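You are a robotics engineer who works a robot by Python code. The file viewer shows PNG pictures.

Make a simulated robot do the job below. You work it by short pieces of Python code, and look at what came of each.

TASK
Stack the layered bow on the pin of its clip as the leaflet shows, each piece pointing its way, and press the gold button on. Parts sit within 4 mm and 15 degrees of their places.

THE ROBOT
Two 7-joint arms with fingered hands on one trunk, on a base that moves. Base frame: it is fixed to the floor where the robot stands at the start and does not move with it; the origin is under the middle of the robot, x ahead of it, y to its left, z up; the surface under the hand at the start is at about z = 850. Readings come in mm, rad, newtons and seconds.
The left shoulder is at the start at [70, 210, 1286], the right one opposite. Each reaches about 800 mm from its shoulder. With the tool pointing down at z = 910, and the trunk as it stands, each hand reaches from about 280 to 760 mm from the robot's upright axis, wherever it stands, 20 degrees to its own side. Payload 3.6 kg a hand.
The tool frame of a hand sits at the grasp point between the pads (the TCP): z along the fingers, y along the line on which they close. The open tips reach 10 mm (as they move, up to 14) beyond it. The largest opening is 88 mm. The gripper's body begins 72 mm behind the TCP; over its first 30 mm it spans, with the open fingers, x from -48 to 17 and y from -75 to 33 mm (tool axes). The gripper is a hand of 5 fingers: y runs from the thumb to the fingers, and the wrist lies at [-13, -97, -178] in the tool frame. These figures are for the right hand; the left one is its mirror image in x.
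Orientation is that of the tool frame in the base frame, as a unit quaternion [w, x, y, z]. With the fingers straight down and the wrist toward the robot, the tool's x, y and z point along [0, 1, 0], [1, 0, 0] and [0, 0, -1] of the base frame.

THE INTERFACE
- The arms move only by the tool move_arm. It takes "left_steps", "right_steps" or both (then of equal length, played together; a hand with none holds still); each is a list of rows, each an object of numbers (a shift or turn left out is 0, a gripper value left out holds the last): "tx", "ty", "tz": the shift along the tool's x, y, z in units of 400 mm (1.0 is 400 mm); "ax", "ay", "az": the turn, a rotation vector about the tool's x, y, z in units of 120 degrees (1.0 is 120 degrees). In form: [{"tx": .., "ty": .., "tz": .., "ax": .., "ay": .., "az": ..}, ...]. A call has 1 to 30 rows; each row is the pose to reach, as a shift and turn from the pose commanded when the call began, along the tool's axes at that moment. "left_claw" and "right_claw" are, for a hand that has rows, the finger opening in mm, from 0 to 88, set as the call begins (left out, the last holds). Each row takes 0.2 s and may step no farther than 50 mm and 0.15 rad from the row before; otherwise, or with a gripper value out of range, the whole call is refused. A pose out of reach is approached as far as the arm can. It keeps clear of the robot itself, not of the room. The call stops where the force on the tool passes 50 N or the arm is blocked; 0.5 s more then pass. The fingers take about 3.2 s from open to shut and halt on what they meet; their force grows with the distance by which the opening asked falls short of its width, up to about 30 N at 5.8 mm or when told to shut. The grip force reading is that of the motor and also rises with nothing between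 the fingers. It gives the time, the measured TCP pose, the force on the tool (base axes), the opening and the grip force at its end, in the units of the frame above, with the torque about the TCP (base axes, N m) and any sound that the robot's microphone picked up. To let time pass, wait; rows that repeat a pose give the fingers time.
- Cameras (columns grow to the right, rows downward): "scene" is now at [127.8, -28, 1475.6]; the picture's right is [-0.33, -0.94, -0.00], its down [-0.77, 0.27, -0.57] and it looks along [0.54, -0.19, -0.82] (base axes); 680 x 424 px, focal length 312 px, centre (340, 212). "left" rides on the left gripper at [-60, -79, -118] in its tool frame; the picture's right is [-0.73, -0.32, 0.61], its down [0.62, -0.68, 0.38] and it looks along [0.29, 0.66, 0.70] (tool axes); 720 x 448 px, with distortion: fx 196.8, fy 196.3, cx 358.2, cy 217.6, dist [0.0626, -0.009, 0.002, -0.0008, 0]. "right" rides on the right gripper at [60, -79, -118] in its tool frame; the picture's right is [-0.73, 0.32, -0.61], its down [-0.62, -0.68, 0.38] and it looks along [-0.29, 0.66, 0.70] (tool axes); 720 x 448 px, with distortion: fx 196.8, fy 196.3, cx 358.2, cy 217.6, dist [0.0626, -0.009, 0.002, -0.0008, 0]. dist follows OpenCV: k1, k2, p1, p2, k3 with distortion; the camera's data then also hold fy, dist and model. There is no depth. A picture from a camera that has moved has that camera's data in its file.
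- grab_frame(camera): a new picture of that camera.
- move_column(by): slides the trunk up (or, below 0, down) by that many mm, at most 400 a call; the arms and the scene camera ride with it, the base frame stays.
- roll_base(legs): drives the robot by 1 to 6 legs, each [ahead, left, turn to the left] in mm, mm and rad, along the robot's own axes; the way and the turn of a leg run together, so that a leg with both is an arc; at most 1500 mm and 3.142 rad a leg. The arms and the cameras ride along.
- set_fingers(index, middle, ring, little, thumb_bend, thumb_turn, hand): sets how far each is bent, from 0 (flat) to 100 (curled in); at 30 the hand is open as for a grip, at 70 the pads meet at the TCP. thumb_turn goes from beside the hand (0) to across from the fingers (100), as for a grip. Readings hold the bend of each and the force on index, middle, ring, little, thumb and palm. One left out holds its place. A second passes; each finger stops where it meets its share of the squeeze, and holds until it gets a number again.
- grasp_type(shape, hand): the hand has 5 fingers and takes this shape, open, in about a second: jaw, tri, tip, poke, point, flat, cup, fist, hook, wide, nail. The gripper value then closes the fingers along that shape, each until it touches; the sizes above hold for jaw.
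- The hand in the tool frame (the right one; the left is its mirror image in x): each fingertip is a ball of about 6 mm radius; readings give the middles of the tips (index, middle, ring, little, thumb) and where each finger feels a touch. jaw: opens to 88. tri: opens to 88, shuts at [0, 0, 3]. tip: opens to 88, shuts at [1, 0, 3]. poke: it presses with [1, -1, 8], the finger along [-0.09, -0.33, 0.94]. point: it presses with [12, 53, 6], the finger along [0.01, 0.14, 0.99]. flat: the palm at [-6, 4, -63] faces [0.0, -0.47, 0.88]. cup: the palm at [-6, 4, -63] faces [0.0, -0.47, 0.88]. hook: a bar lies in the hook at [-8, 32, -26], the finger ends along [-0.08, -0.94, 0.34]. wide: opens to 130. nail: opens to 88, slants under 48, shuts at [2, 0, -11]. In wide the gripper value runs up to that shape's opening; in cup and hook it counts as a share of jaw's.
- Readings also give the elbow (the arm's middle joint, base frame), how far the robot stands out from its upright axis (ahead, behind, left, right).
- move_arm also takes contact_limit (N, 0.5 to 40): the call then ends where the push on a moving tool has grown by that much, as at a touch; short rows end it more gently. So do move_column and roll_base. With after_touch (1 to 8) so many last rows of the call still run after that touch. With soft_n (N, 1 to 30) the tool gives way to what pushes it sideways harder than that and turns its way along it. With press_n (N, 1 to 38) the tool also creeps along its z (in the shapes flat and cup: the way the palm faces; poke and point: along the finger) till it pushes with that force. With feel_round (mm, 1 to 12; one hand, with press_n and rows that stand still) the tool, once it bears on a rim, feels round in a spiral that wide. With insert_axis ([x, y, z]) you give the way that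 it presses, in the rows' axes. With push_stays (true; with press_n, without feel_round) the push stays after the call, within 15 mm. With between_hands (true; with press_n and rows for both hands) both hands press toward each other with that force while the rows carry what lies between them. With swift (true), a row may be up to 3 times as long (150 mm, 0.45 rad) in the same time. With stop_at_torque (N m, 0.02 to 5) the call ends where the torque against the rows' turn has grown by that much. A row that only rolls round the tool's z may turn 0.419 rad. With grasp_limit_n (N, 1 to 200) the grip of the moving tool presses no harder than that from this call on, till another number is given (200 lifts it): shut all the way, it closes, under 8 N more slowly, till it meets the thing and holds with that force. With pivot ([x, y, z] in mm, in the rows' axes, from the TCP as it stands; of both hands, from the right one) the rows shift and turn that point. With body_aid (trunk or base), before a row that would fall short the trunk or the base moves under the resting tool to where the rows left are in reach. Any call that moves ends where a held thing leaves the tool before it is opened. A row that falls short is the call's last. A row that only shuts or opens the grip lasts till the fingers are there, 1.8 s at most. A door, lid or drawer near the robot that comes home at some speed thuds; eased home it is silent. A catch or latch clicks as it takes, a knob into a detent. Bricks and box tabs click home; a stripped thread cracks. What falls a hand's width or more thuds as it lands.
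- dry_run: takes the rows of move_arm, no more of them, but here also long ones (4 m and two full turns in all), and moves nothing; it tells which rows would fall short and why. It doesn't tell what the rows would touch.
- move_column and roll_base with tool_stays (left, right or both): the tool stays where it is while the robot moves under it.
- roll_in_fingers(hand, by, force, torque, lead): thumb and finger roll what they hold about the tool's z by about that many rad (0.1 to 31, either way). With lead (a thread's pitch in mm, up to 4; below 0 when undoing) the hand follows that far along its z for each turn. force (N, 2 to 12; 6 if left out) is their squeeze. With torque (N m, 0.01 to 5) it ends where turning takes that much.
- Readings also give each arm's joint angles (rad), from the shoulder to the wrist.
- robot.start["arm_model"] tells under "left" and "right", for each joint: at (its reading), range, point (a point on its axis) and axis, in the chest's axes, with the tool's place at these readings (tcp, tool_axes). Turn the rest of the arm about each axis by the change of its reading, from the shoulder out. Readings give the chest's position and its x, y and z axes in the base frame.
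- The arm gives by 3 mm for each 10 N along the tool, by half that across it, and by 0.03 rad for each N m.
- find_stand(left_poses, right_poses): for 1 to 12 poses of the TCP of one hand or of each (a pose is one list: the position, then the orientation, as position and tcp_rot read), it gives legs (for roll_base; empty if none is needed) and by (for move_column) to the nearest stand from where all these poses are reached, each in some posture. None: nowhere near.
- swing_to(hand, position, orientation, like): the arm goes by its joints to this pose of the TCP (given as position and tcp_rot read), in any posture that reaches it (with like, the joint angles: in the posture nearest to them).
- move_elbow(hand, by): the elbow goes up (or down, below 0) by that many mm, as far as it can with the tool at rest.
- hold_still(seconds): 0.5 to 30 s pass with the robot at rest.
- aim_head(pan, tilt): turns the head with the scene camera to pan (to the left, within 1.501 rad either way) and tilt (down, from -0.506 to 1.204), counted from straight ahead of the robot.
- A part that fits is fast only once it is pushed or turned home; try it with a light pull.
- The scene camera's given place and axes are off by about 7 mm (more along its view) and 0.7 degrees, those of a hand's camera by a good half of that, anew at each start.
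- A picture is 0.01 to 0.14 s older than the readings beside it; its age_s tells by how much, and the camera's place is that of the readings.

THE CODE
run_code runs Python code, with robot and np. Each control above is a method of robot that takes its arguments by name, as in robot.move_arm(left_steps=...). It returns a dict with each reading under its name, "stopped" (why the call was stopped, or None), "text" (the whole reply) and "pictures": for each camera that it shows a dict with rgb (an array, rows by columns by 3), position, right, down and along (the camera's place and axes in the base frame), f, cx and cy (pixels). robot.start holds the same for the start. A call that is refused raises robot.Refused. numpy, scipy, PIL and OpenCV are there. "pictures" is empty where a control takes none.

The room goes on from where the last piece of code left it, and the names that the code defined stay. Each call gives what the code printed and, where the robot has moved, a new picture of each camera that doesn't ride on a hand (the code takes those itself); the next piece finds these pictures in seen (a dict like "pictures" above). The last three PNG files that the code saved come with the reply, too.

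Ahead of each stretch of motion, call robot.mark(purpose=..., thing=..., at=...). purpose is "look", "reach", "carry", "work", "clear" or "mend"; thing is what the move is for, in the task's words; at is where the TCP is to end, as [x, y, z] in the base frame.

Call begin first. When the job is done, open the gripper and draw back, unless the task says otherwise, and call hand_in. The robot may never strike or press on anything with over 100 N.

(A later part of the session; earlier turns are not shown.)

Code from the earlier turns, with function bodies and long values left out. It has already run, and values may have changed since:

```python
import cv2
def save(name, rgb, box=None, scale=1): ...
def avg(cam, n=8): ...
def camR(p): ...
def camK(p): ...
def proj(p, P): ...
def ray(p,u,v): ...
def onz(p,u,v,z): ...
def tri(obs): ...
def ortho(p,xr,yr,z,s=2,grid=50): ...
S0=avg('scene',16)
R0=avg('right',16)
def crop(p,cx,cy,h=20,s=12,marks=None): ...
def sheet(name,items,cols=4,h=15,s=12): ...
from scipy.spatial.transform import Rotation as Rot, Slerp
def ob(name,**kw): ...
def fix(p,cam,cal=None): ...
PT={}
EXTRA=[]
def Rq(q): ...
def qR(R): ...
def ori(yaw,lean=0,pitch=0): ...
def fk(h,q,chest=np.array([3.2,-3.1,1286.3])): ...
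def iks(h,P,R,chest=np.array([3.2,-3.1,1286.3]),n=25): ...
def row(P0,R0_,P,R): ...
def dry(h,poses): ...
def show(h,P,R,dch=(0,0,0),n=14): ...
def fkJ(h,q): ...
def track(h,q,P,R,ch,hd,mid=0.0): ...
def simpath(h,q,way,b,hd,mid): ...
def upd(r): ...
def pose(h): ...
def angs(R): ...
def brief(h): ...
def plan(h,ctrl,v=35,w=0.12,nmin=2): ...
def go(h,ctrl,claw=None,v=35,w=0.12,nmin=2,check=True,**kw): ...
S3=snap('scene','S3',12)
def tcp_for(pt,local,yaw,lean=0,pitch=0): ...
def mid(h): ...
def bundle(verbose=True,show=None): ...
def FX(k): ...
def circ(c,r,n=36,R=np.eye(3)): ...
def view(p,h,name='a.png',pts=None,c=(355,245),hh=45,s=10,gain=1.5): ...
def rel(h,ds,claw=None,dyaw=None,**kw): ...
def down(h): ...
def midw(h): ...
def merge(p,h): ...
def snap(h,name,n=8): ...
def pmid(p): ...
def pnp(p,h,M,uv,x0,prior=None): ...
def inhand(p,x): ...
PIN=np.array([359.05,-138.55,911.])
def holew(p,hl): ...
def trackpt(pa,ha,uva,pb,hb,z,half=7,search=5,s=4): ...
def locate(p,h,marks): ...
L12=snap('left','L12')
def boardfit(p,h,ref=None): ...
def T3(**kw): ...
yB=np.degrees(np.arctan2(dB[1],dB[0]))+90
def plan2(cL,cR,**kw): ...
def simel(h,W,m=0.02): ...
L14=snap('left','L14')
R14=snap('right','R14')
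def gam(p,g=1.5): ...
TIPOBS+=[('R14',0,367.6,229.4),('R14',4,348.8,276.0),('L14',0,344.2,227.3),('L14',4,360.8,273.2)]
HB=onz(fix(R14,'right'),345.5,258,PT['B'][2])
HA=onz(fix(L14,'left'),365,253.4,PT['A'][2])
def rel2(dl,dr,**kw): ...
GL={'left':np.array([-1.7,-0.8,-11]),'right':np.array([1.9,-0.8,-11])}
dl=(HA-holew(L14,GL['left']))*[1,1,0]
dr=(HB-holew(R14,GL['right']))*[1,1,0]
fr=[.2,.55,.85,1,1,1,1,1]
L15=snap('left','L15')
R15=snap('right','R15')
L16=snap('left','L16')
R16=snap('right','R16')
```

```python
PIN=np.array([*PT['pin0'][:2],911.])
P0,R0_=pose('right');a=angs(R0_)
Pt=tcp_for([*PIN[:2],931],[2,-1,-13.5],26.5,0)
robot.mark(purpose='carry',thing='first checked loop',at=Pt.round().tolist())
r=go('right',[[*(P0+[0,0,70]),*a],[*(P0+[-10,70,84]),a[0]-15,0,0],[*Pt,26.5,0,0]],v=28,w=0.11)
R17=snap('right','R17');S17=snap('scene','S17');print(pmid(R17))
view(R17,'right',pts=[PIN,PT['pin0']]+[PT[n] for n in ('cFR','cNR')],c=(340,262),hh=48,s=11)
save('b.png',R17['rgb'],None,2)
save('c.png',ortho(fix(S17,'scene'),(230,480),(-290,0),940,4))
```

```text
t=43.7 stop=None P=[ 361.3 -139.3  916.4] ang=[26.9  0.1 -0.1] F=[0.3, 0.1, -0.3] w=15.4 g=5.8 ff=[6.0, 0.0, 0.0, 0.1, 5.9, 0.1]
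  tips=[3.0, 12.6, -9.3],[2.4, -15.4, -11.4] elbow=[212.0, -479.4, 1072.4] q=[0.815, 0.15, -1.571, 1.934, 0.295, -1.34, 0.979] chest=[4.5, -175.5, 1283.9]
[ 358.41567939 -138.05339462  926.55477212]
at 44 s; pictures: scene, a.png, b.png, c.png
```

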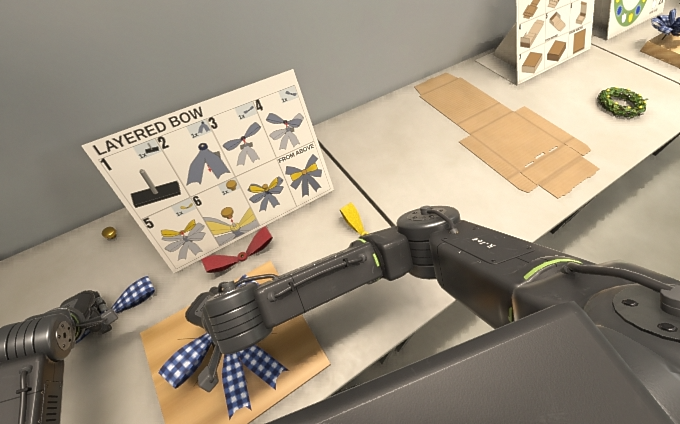

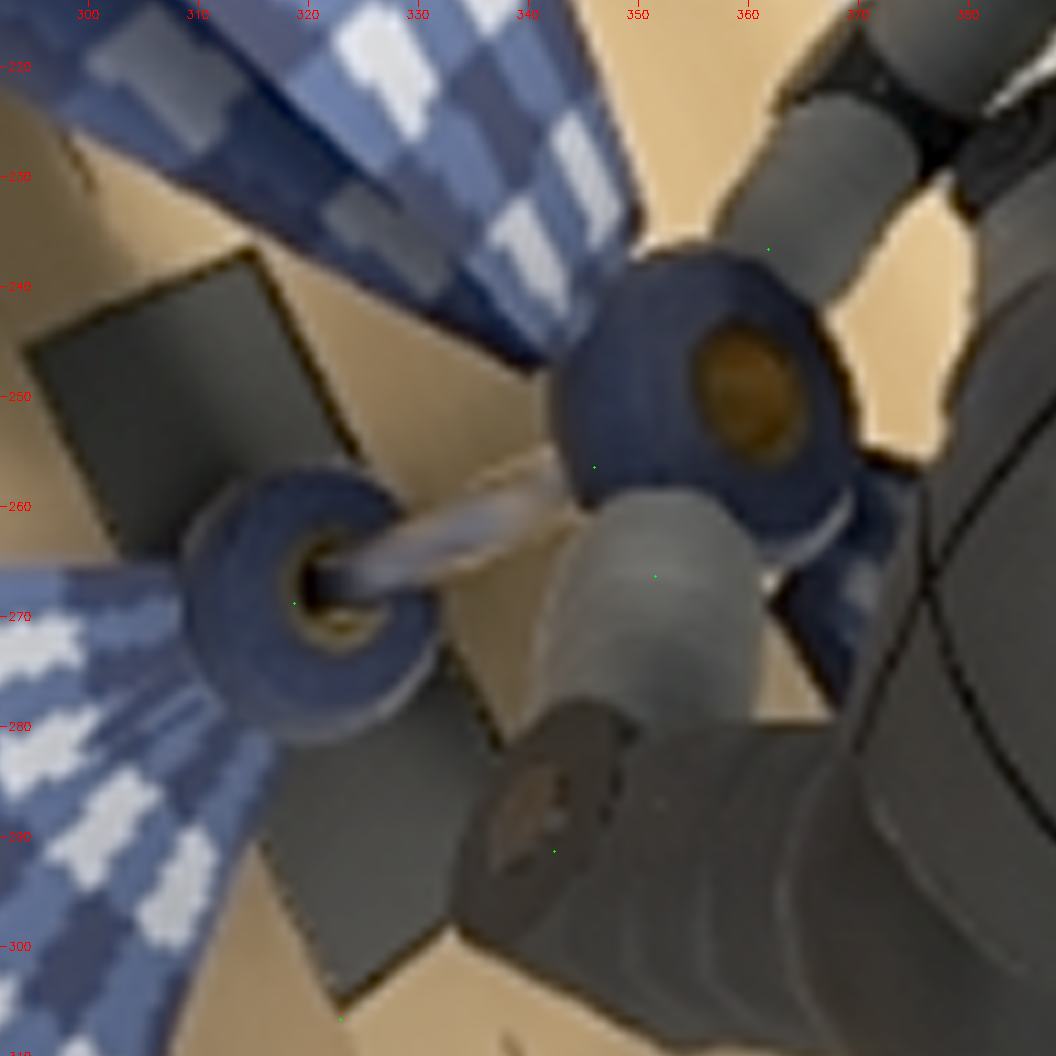

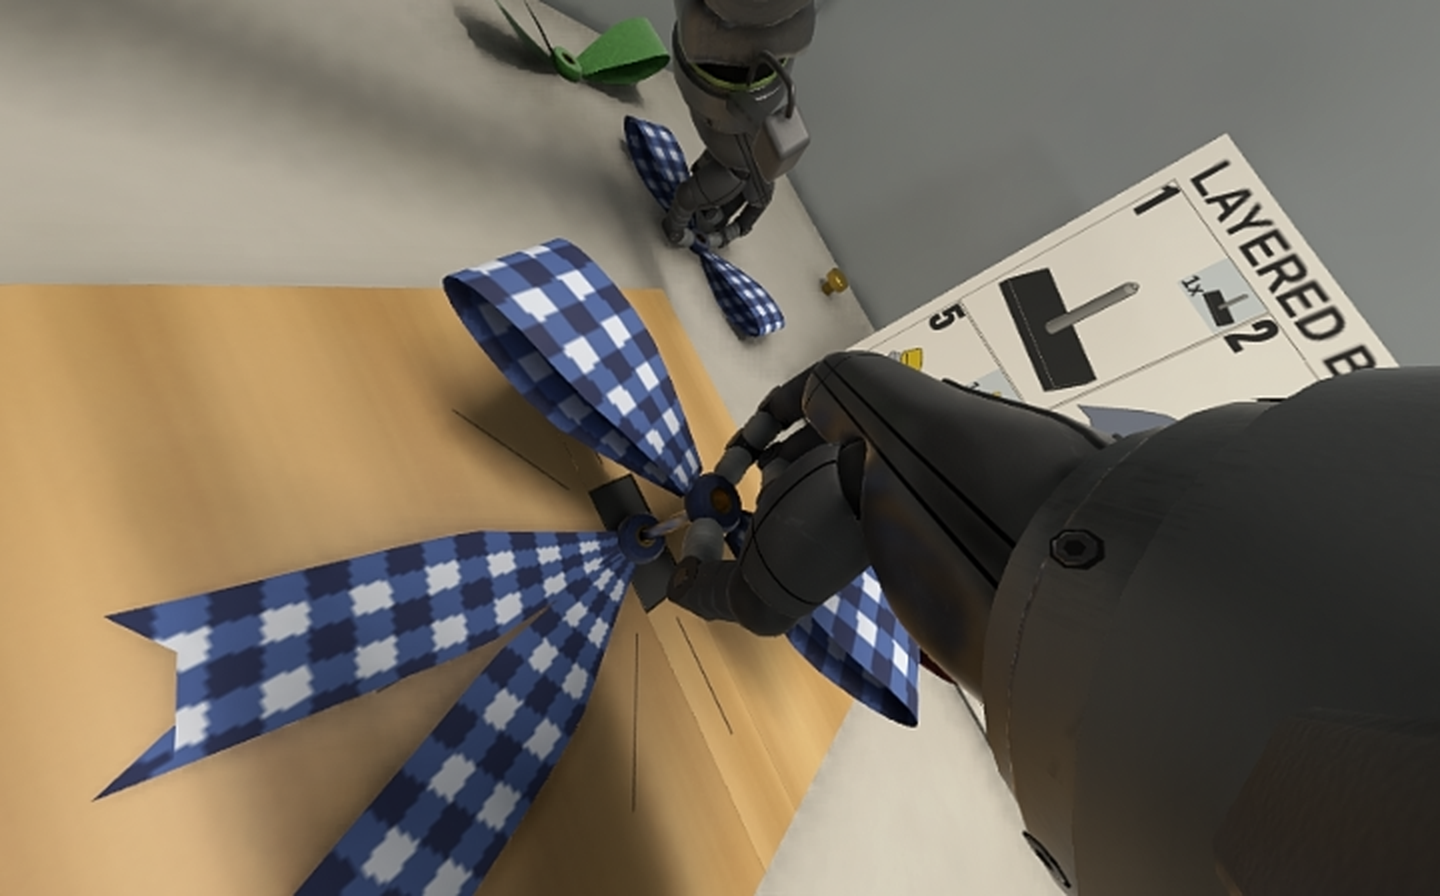

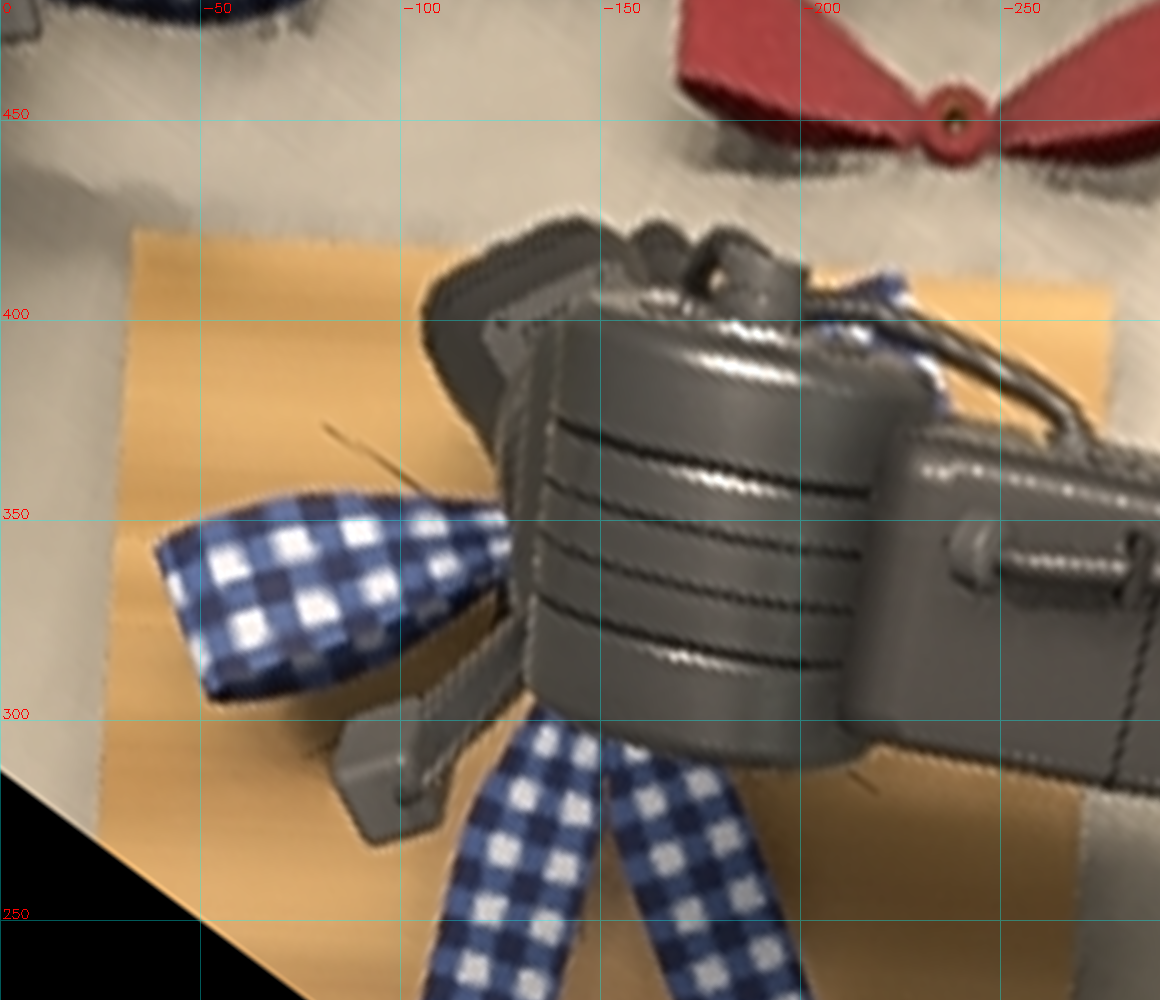

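```python
G=gam(R17)
sheet('a.png',[(G,360,250),(G,222,140),(G,280,120),(G,458,362),(G,226,205),(G,317,405),(G,366,367),(G,333,145),(G,304,243),(G,323,305),(gam(R14),437,343),(G,417,141)])
```

```text
at 44 s; pictures: a.png
```

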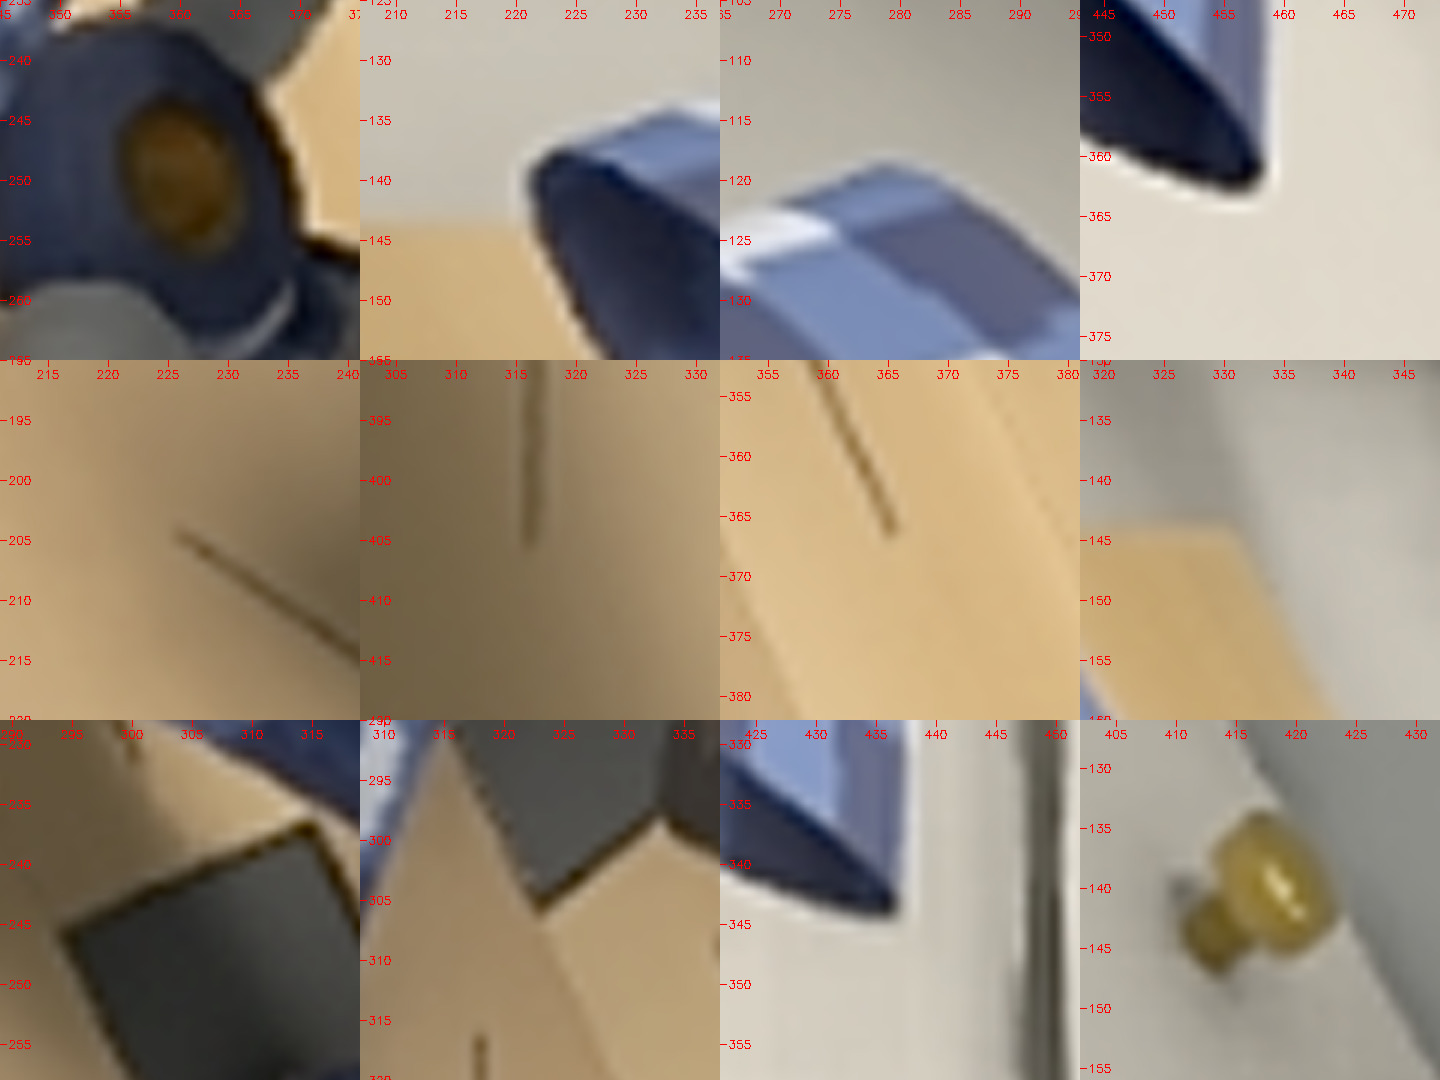

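```python
M17=dict(e1=(225.7,204.3),f1=(316.1,405.6),f2=(365.5,366.8),bFL=(331,143.8),cNL=(293.8,245.8),cFL=(314.8,236.2),cNR=(322.8,306.4))
for n,uv in M17.items(): ob(n,R17=(*uv,.5))
bundle(show=['B','Y','pint','pin0','cFL','cNL','cNR','f1','f2','e1','bFL'])
PIN=np.array([*PT['pin0'][:2],911.]);ZB=PT['pin0'][2]
F=FX('R14');zb=PT['B'][2]
c=np.array([onz(F,202.5,180.3,zb+11.5),onz(F,255.3,146.4,zb+11.5),onz(F,436.8,344,zb+11.5)])-PT['B']
Rz=Rot.from_euler('z',180+yB-90,degrees=True).as_matrix(); ML=np.vstack([[0,0,0],c@Rz]); print(ML.round(1))
q=locate(R17,'right',M17)
x17=pnp(q,'right',ML,np.array([(360.1,249.6),(221.7,138.2),(278.5,118.5),(457.9,362.4)]),np.r_[pmid(q),116,0,0])
print('offset',PIN[:2]-x17[:2], 'mid',pmid(q))
for z in (2,3,4): print(z,onz(fix(q,'right'),360.1,249.6,pmid(q)[2]+z))
```

```text
scene [ -2.8  -0.7 -20.1] [ 0.07  0.34 -0.38]
left [ 2.6  0.9 -4.5] [ 0.08  0.35 -0.25]
right [ 3.5  0.2 -3.2] [-0.25  0.36 -0.11]
B [ 395.6 -426.5  859.3] [0.6 0.6 0.8] [('S0', [0.0, 0.0]), ('R0', [0.2, 0.1]), ('R14', [0.0, -0.0])]
Y [ 374.9 -496.4  859. ] [0.7 0.7 1. ] [('S0', [0.1, 0.2]), ('R0', [-0.1, -0.1]), ('R14', [0.0, 0.0])]
bFL [467.   -5.  864.5] [0.6 0.5 0.9] [('S0', [-0.2, -0.1]), ('R0', [0.3, -0.2]), ('L14', [0.0, -0.0]), ('R17', [-0.2, 0.1])]
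cFL [ 372.6 -109.3  864.5] [0.6 0.5 0.9] [('S0', [0.1, 0.3]), ('S3', [0.1, 0.3]), ('L9', [0.0, 0.2]), ('R17', [0.2, 0.0])]
cNL [ 348.2 -108.   864.4] [0.6 0.5 0.9] [('S0', [0.1, -0.2]), ('S3', [0.0, -0.2]), ('L9', [-0.1, -0.1]), ('R17', [-0.3, -0.4])]
cNR [ 344.7 -168.7  864.2] [0.6 0.5 0.9] [('S0', [0.0, 0.0]), ('R0', [-0.2, -0.3]), ('S3', [0.1, -0.2]), ('R17', [0.1, 0.1])]
e1 [316.3 -53.9 864.5] [0.5 0.5 0.9] [('L9', [0.2, 0.0]), ('S0', [-0.3, -0.0]), ('S3', [-0.0, -0.2]), ('R17', [0.1, 0.2])]
f1 [ 306.2 -218.4  864.5] [0.6 0.6 0.9] [('R14', [-0.4, -0.1]), ('R0', [0.2, -0.2]), ('R17', [-0.1, -0.0])]
f2 [ 353.  -233.8  864.4] [0.6 0.6 0.9] [('R14', [-0.2, -0.2]), ('R0', [0.0, -0.2]), ('R17', [0.0, 0.0])]
pin0 [ 358.7 -138.8  864.5] [0.5 0.5 0.9] [('L9', [0.1, -0.4]), ('R0', [0.3, 1.1])]
pint [ 358.7 -138.8  911.8] [0.5 0.5 1.3] [('R14', [0.8, 0.6])]
[[   0.     0.     0. ]
 [ 100.1   20.3   11.5]
 [  99.9  -21.3   11.5]
 [-101.    19.3   11.5]]
shift [-0.  -0.  -0.2] [-0.05  0.02  0.01] res [ 0.1  0.2 -0.1  0.   0.   0.1 -0.2  0.  -0.3 -0.4  0.2  0.   0.1  0.1]
pose [ 3.586e+02 -1.384e+02  9.297e+02  1.101e+02 -5.000e-01  1.500e+00] res [ 0.1 -0.  -0.4 -0.1  0.4  0.3 -0.1 -0.1]  hole-mid [ 0.1 -0.4  3.3]
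offset [ 0.12736271 -0.37650883] mid [ 358.41584602 -138.05701757  926.38668233]
2 [ 359.65721334 -138.60052575  928.38668233]
3 [ 358.77287758 -138.46875643  929.38668233]
4 [ 357.88854181 -138.33698712  930.38668233]
at 44 s; pictures: none, as the robot has not moved
```

```python
def about(h,hl,d,dR,fr=(.3,.7,1.),**kw):
    """shift the point hl (tool frame) by d and turn the tool about it by the base-frame rotation vector dR"""
    P0,R0_=pose(h);rows=[]
    for f in fr:
        R=Rot.from_rotvec(np.array(dR)*f).as_matrix()@R0_;P=P0+R0_@hl+np.array(d)*f-R@hl
        rows.append({k:float(x) for k,x in row(P0,R0_,P,R).items()})
    r=upd(robot.move_arm(**{h+'_steps':rows},**kw));brief(h);return r
def relocate(ref,href,M,p,h,names=None):
    mk={}
    for n,uv in M.items():
        if names and n not in names: continue
        u,c=trackpt(ref,href,uv,p,h,ZB,half=6,search=4)
        if c>.75: mk[n]=u
    print(list(mk));return locate(p,h,mk)
hr,Rr=inhand(q,x17)
r=about('right',hr,np.r_[PIN[:2]-x17[:2],-8],[0,0,np.radians(116.5-x17[3])])
R18=snap('right','R18');q=relocate(R17,'right',M17,R18,'right');H=holew(q,hr);print(H,PIN[:2]-H[:2])
view(q,'right',pts=[np.r_[H[:2],z] for z in (H[2],910,900,890,880,872)],c=(340,262),hh=42,s=11);
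```

```text
t=45.0 stop=None P=[ 359.5 -141.5  907.7] ang=[33.2 -0.  -0.2] F=[-0.2, 0.1, 0.3] w=15.4 g=6.0 ff=[6.0, 0.0, 0.0, 0.0, 6.0, 0.0]
  tips=[3.0, 12.6, -9.3],[1.1, -16.0, -11.0] elbow=[214.8, -486.9, 1077.7] q=[0.843, 0.175, -1.597, 1.916, 0.347, -1.237, 0.897] chest=[4.5, -175.6, 1283.4]
['e1', 'f1', 'f2', 'bFL', 'cNL', 'cNR']
shift [1.1 0.7 0.4] [-0.    0.01 -0.06] res [-0.7 -0.5  0.1 -0.4  0.1  0.1  0.5  0.6  0.2  0.2  0.2  0.4]
[ 358.22530215 -138.6772951   921.80771391] [ 0.46233193 -0.13442169]
at 45 s; pictures: scene, a.png
```

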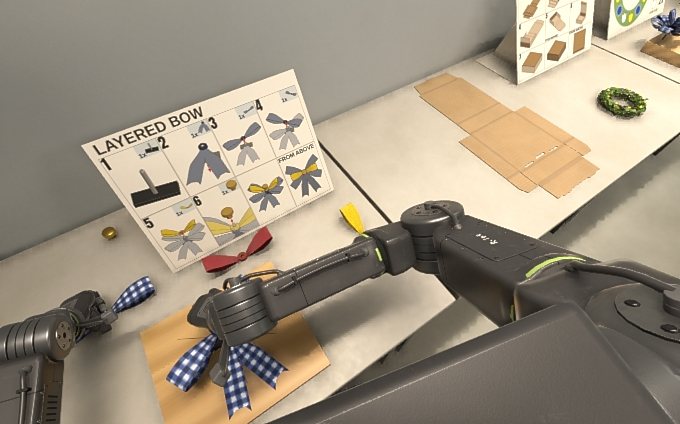

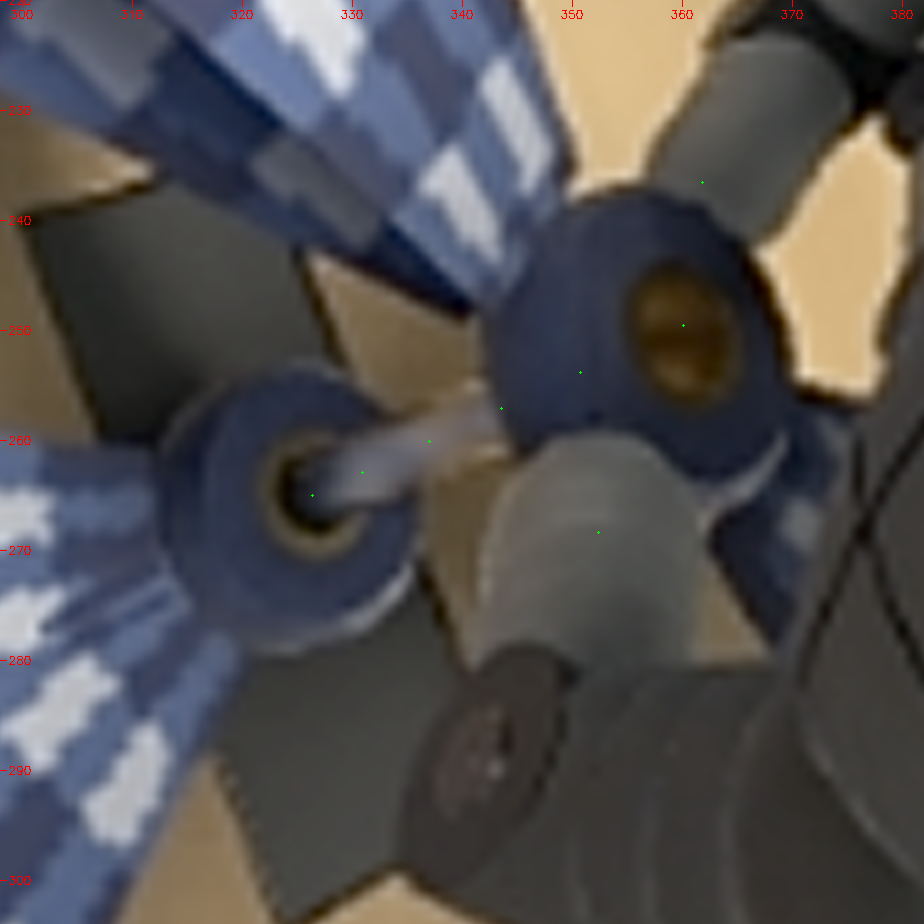

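```python
dx,dy=0.4,0.0
robot.mark(purpose='carry',thing='first checked loop',at=(pose('right')[0]+[dx,dy,-35]).round().tolist())
r=rel('right',[[dx,dy,-z] for z in (1,3,5,7,9.5,13,17,21,25,29,32.5,35)],contact_limit=2.0)
R19=snap('right','R19'); H=holew(R19,hr); print(H)
view(R19,'right',pts=[np.r_[H[:2],z] for z in (H[2],910,ZB)],c=(355,255),hh=42,s=11);
save('b.png',R19['rgb'],None,2)
```

```text
t=47.8 stop=None P=[ 360.5 -139.7  874. ] ang=[33.2  0.1 -0.1] F=[-0.1, -0.1, 0.0] w=15.4 g=6.4 ff=[6.1, 0.1, 0.1, 0.1, 6.0, 0.0]
  tips=[3.0, 12.6, -9.3],[3.3, -15.6, -11.3] elbow=[206.0, -488.0, 1067.2] q=[0.794, 0.175, -1.627, 1.833, 0.293, -1.152, 0.892] chest=[3.5, -175.2, 1283.2]
  >> ["right joints allow a turn about the tool's z of: [0.349, -2.443]"]
[ 358.4737388  -138.69974348  887.5003198 ]
at 48 s; pictures: scene, a.png, b.png
```

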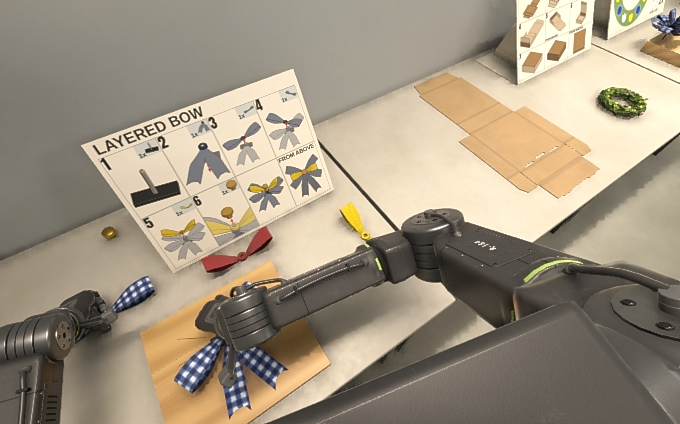

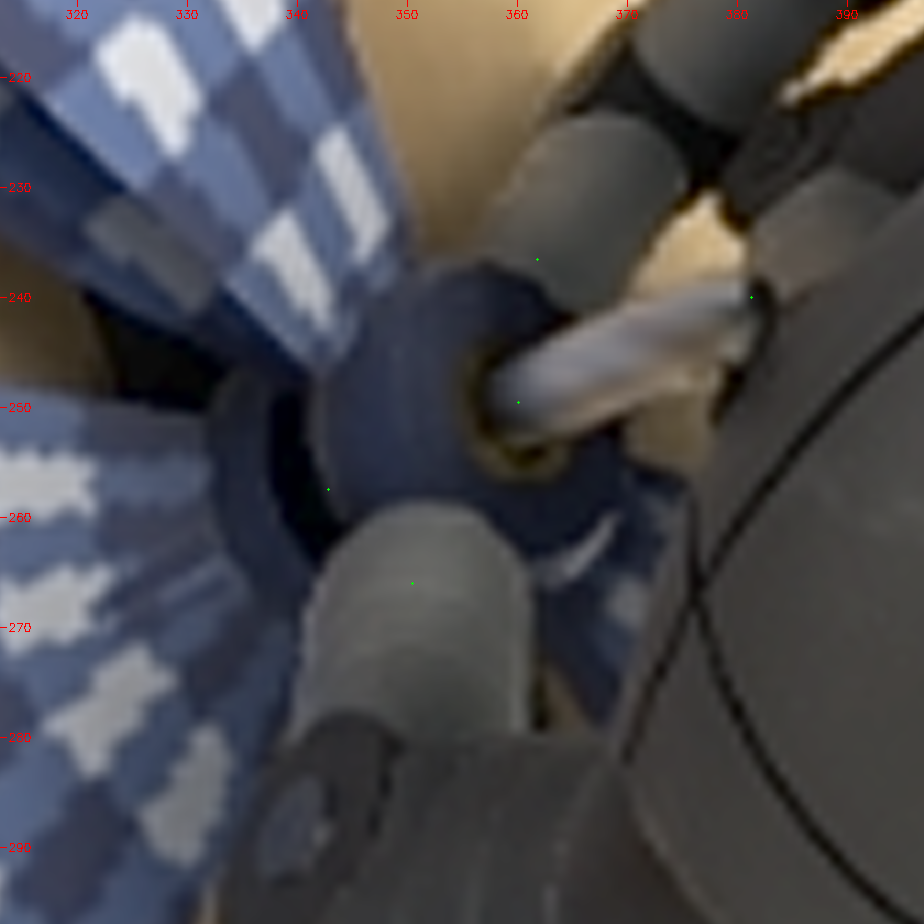

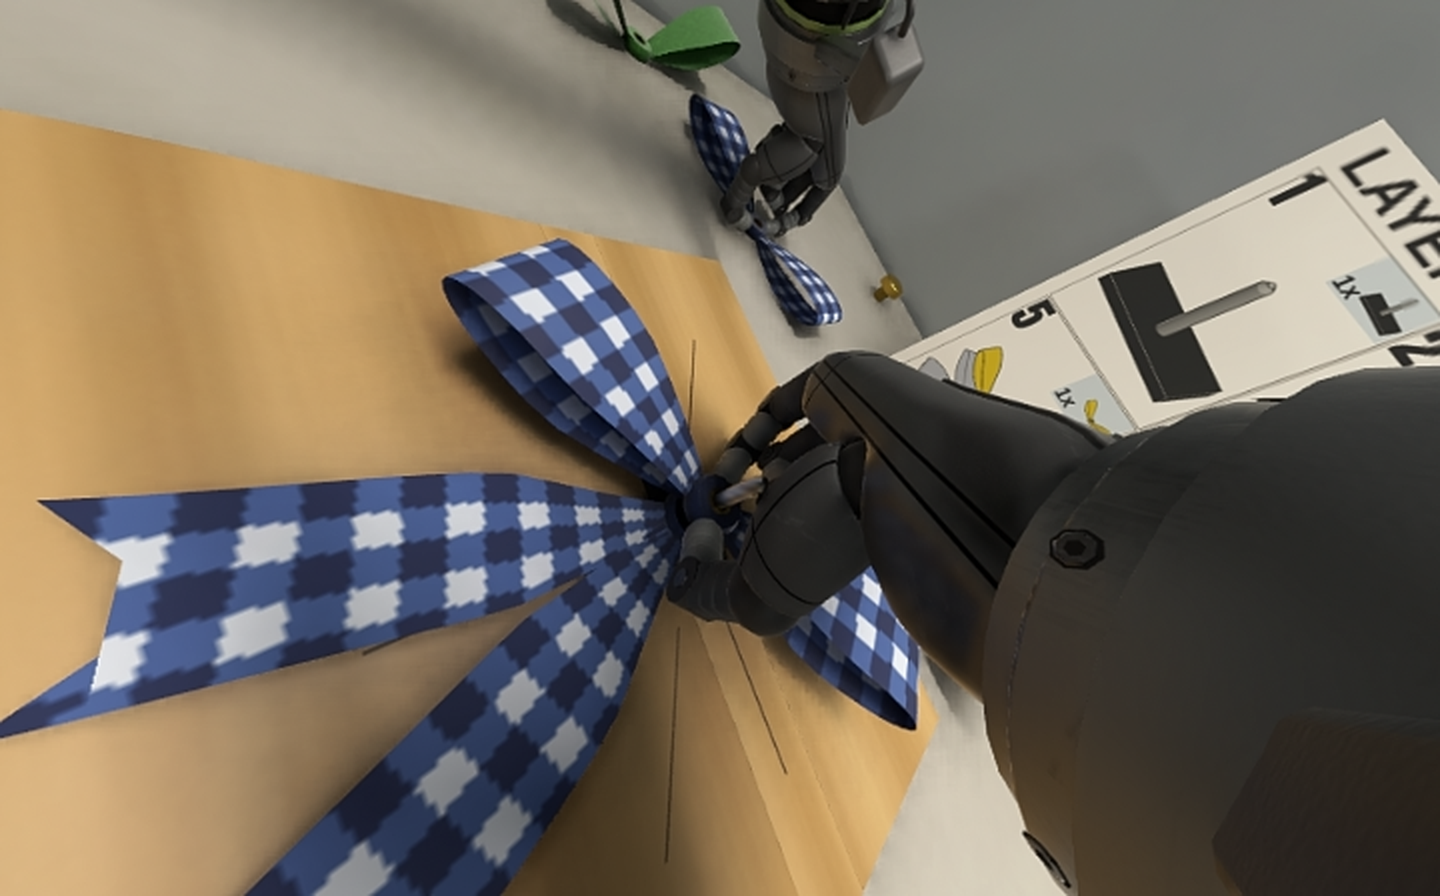

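```python
robot.mark(purpose='clear',thing='first checked loop',at=(pose('right')[0]+[0,0,-2]).round().tolist())
r=rel('right',[[0,0,-1.5],[0,0,-2],[0,0,-2]],claw=32)
R20=snap('right','R20')
view(R20,'right',pts=[np.r_[PIN[:2],z] for z in (880,910,ZB)],c=(355,255),hh=42,s=11);
save('b.png',R20['rgb'],None,2)
sheet('c.png',[(S0,481,196),(S0,520,241),(S3,347,208),(S3,388,250),(R14,120,226),(R14,424,368),(R0,283,430),(R0,322,310)],h=20,s=9)
```

```text
t=49.1 stop=None P=[ 360.3 -140.4  870.5] ang=[33.2  0.1 -0.1] F=[-0.3, 0.7, -0.8] w=32.4 g=0.0 ff=[0.0, 0.0, 0.0, 0.0, 0.1, 0.1]
  tips=[0.8, 21.7, -11.2],[1.7, -22.6, -11.4] elbow=[204.1, -486.7, 1065.3] q=[0.789, 0.175, -1.63, 1.827, 0.286, -1.147, 0.894] chest=[3.5, -175.2, 1283.2]
  >> ["right joints allow a turn about the tool's z of: [0.349, -2.443]"]
at 49 s; pictures: scene, a.png, b.png, c.png
```

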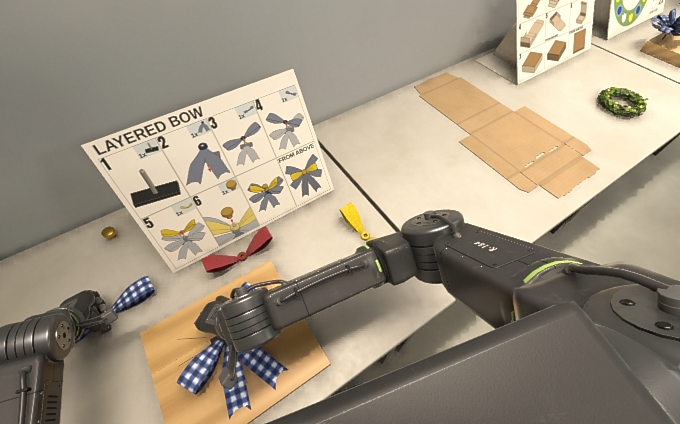

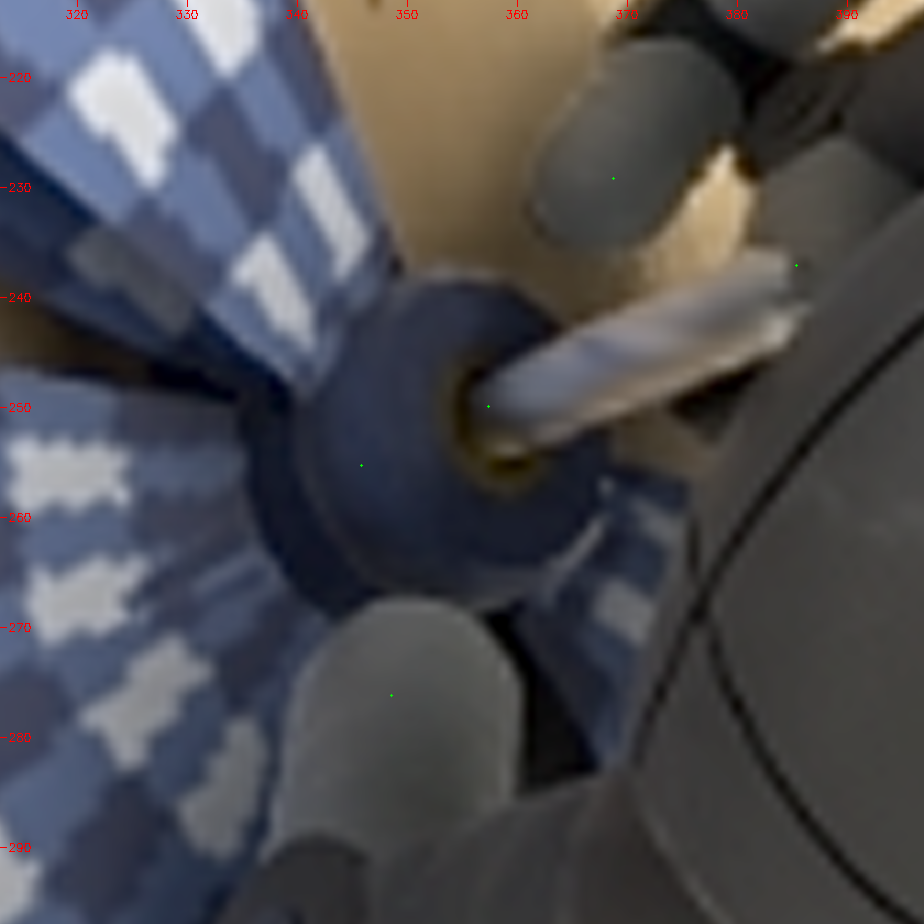

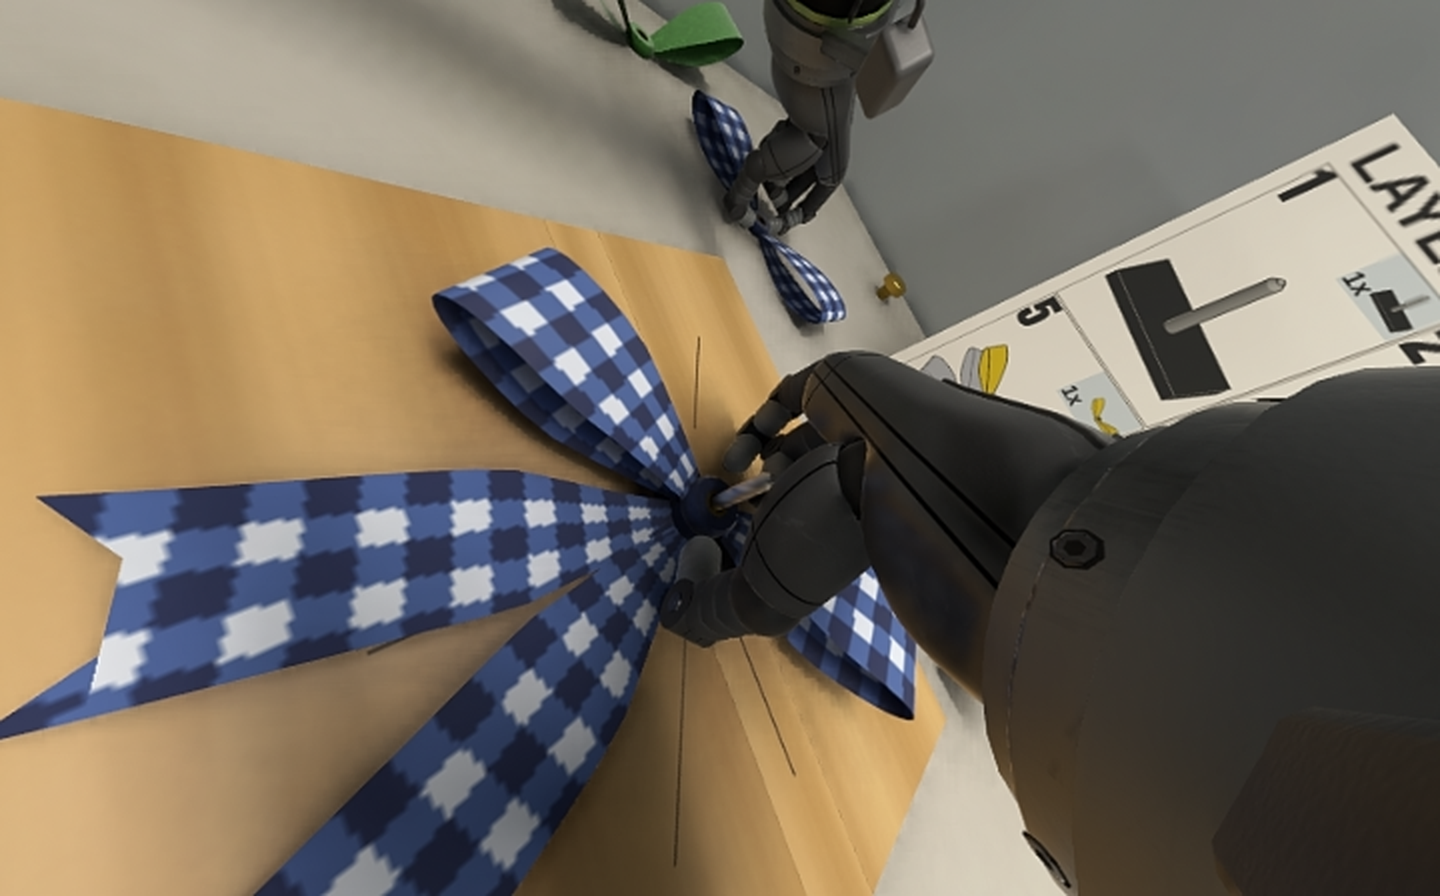

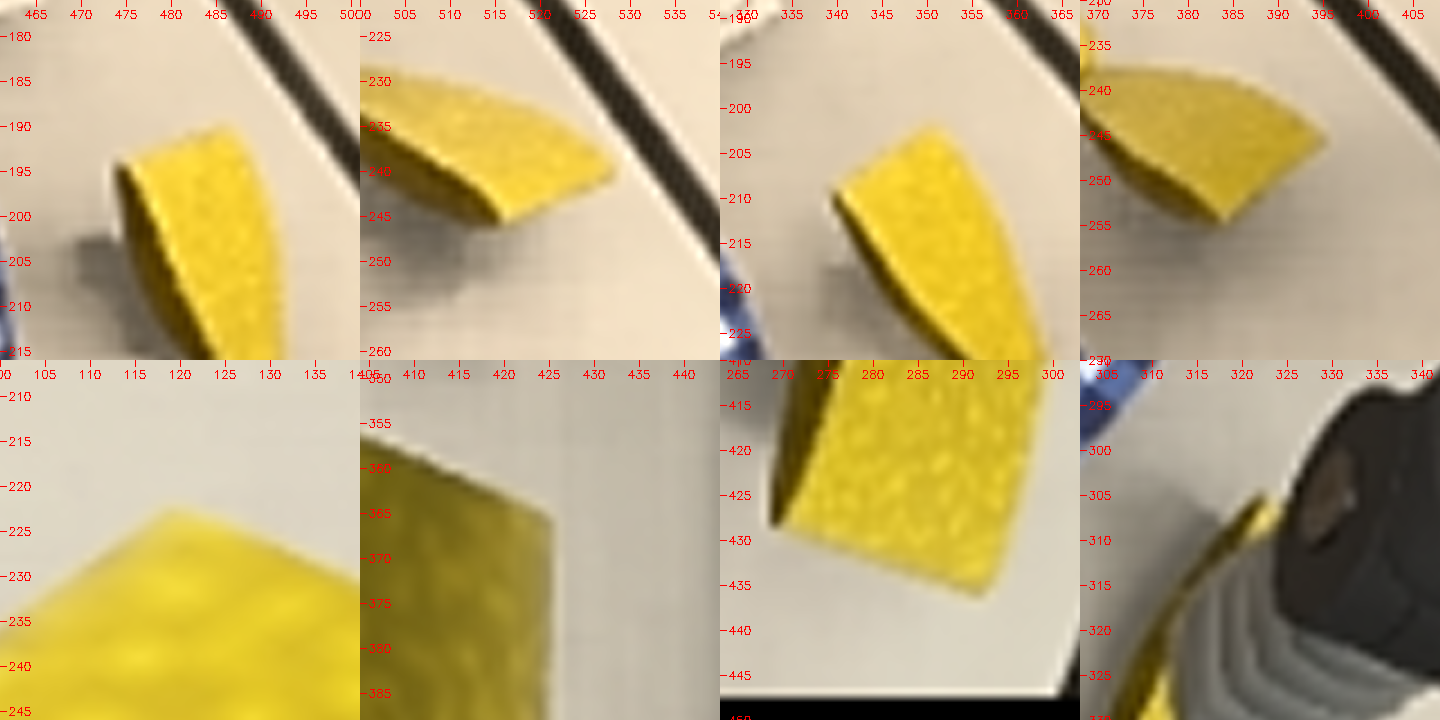

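```python
Yc=np.array([T3(S0=(474,193.8),S3=(339.3,209),R14=(425.5,365.5),R0=(322.5,304.7)),T3(S0=(486.3,189.6),S3=(350.7,201.6)),T3(S0=(516,246),S3=(384,255),R14=(119.5,222.2),R0=(268.7,428.7)),T3(S0=(529,240.3),S3=(395.6,245.6),R0=(292.3,436.5))])
print((Yc-PT['Y']).round(1)); dY=Yc[0]-Yc[2]; aY=np.degrees(np.arctan2(dY[1],dY[0])); print(np.linalg.norm(dY),aY)
def plane_img(F,O,ex,ey,xr,yr,s=6):
    xs=np.arange(xr[0],xr[1],1/s);ys=np.arange(yr[1],yr[0],-1/s);X,Y=np.meshgrid(xs,ys)
    uv=proj(F,O+X.reshape(-1,1)*ex+Y.reshape(-1,1)*ey).reshape(X.shape+(2,)).astype(np.float32)
    im=cv2.remap(F['rgb'],uv[...,0],uv[...,1],cv2.INTER_CUBIC)
    for x in range(xr[0],xr[1],10):
        for y in range(yr[0],yr[1],10): cv2.circle(im,(int((x-xr[0])*s),int((yr[1]-y)*s)),2 if x==0 or y==0 else 1,(255,0,0),-1)
    return im
ex=np.array([np.cos(np.radians(aY)),np.sin(np.radians(aY)),0]);ez=np.array([0,0,1.])
save('a.png',np.vstack([plane_img(fix(L12,'left'),PT['Y'],ex,ez,(-100,100),(-20,70)),plane_img(fix(R20,'right'),PT['G'],ex,ez,(-100,100),(-20,70))]))
Yh=onz(fix(R14,'right'),271.8,351.7,PT['Y'][2])
view(R14,'right','b.png',pts=np.vstack([circ(Yh,10.5),circ(Yh-[0,0,7],10.5),circ(Yh,3.5,12),circ(Yh-[0,0,7],3.5,12)]),c=(270,353),hh=32,s=12,gain=1);
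```

```text
[[ 75.6  19.7  37.3]
 [ 74.6 -12.8  40.8]
 [-76.7  15.2  36.5]
 [-75.3 -18.7  38.5]]
152.3389124331962 1.6956101030933874
at 49 s; pictures: a.png, b.png
```

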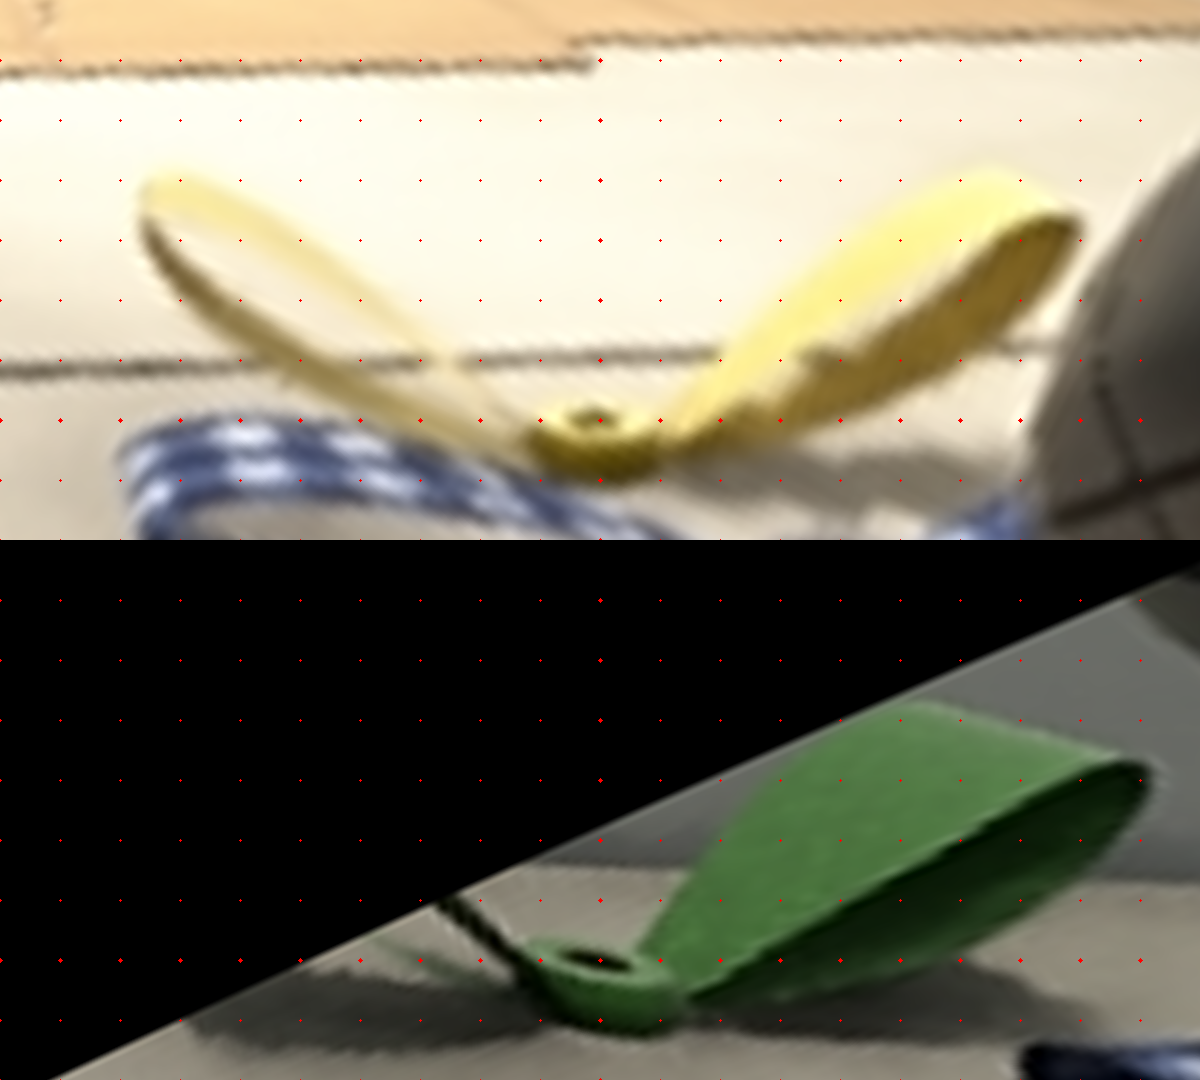

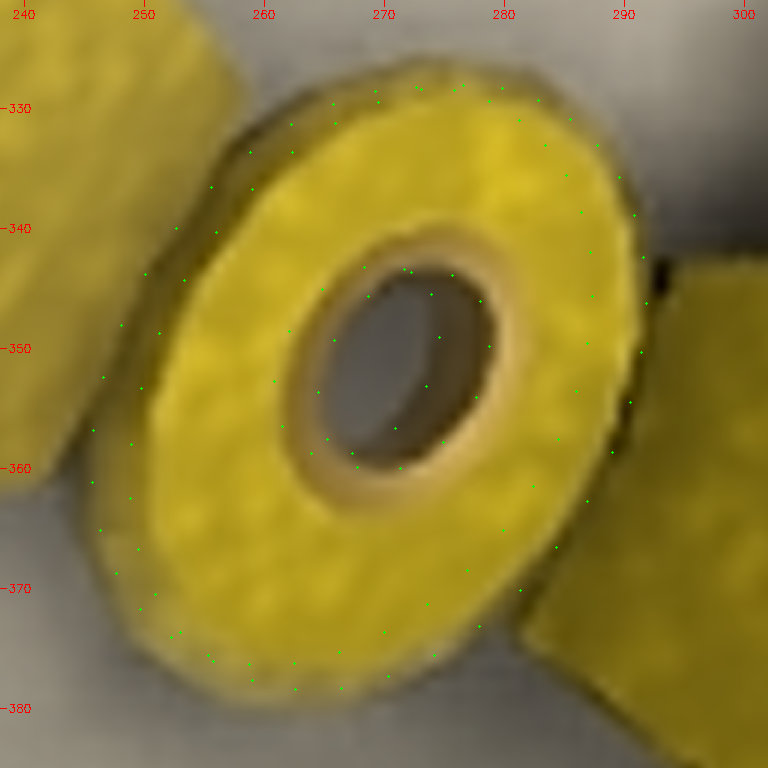

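```python
yY=aY+90; lnY=-5
PY=tcp_for([*PT['Y'][:2],877],GL['right'],yY,lnY)
P0,R0_=pose('right');a=angs(R0_)
cR=[[*(P0+[0,0,72]),*a],[*(P0+[3,-60,78]),a[0]+8,0,0],[*(PY+[0,0,85]),yY,lnY,0],[*PY,yY,lnY,0]]
P1,R1_=pose('left');b=angs(R1_)
Pt=tcp_for([*PIN[:2],931],[-2,-1.3,-13.7],-38.5,0)
cL=[[*(P1+[0,0,70]),*b],[*(P1+[-100,-25,88]),b[0]-14,0,0],[*Pt,-38.5,0,0]]
(rl,WL),(rr,WR)=plan2(cL,cR,v=34,w=0.12); print(len(rl),len(rr)); d=robot.dry_run(left_steps=rl,right_steps=rr);print(d['text'])
simel('left',WL);simel('right',WR)
print((WR[:5,:3]-P0).round(1),(WL[:4,:3]-P1).round(1))
print('leaflet',min(np.linalg.norm((w_[:3]+ori(*w_[3:])@[-102,25,-20])[:2]-[570,-108]) for w_ in WL))
```

```text
16 16
every row is in reach
left fingertips at the last pose, as now bent (base frame): [[371.0, -149.0, 927.0], [365.0, -132.0, 965.0], [372.0, -120.0, 971.0], [378.0, -112.0, 975.0], [348.0, -130.0, 928.0]]
right fingertips at the last pose, as now bent (base frame): [[375.0, -473.0, 879.0], [381.0, -498.0, 910.0], [394.0, -500.0, 919.0], [404.0, -500.0, 925.0], [376.0, -518.0, 880.0]]
[(172, 148, 1012, 0), (173, 153, 1015, 0), (173, 162, 1020, 0), (167, 172, 1026, 0), (156, 184, 1032, 0), (141, 194, 1038, 0), (131, 199, 1042, 0), (126, 201, 1044, 0), (123, 202, 1044, 0), (122, 200, 1043, 0), (123, 197, 1041, 0), (125, 192, 1037, 0), (128, 185, 1032, 0), (131, 177, 1026, 0), (134, 170, 1022, 0), (136, 167, 1020, 0)] [-0.26  0.57 -0.4   2.44  0.2  -1.31  0.34]
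[(207, -486, 1070, 0), (214, -490, 1078, 0), (222, -502, 1093, 0), (219, -533, 1110, 0), (208, -565, 1127, 0), (195, -594, 1145, 0), (181, -618, 1165, 0), (167, -637, 1184, 0), (154, -651, 1201, 0), (140, -661, 1211, 0), (128, -668, 1212, 0), (119, -671, 1209, 0), (116, -670, 1202, 0), (118, -665, 1190, 0), (121, -660, 1179, 0), (123, -657, 1173, 0)] [ 1.04  0.87 -1.57  1.46  1.99 -0.97 -1.65]
[[  0.   -0.2  10.9]
 [  0.1  -2.   32.5]
 [  0.6 -11.9  63.3]
 [  2.  -40.2  75.8]
 [  3.6 -72.8  77.1]] [[ -0.2  -0.    7.8]
 [ -1.6  -0.4  23.4]
 [ -7.9  -2.   45.9]
 [-20.9  -5.2  65. ]]
leaflet 50.42530277788948
at 49 s; pictures: scene
```

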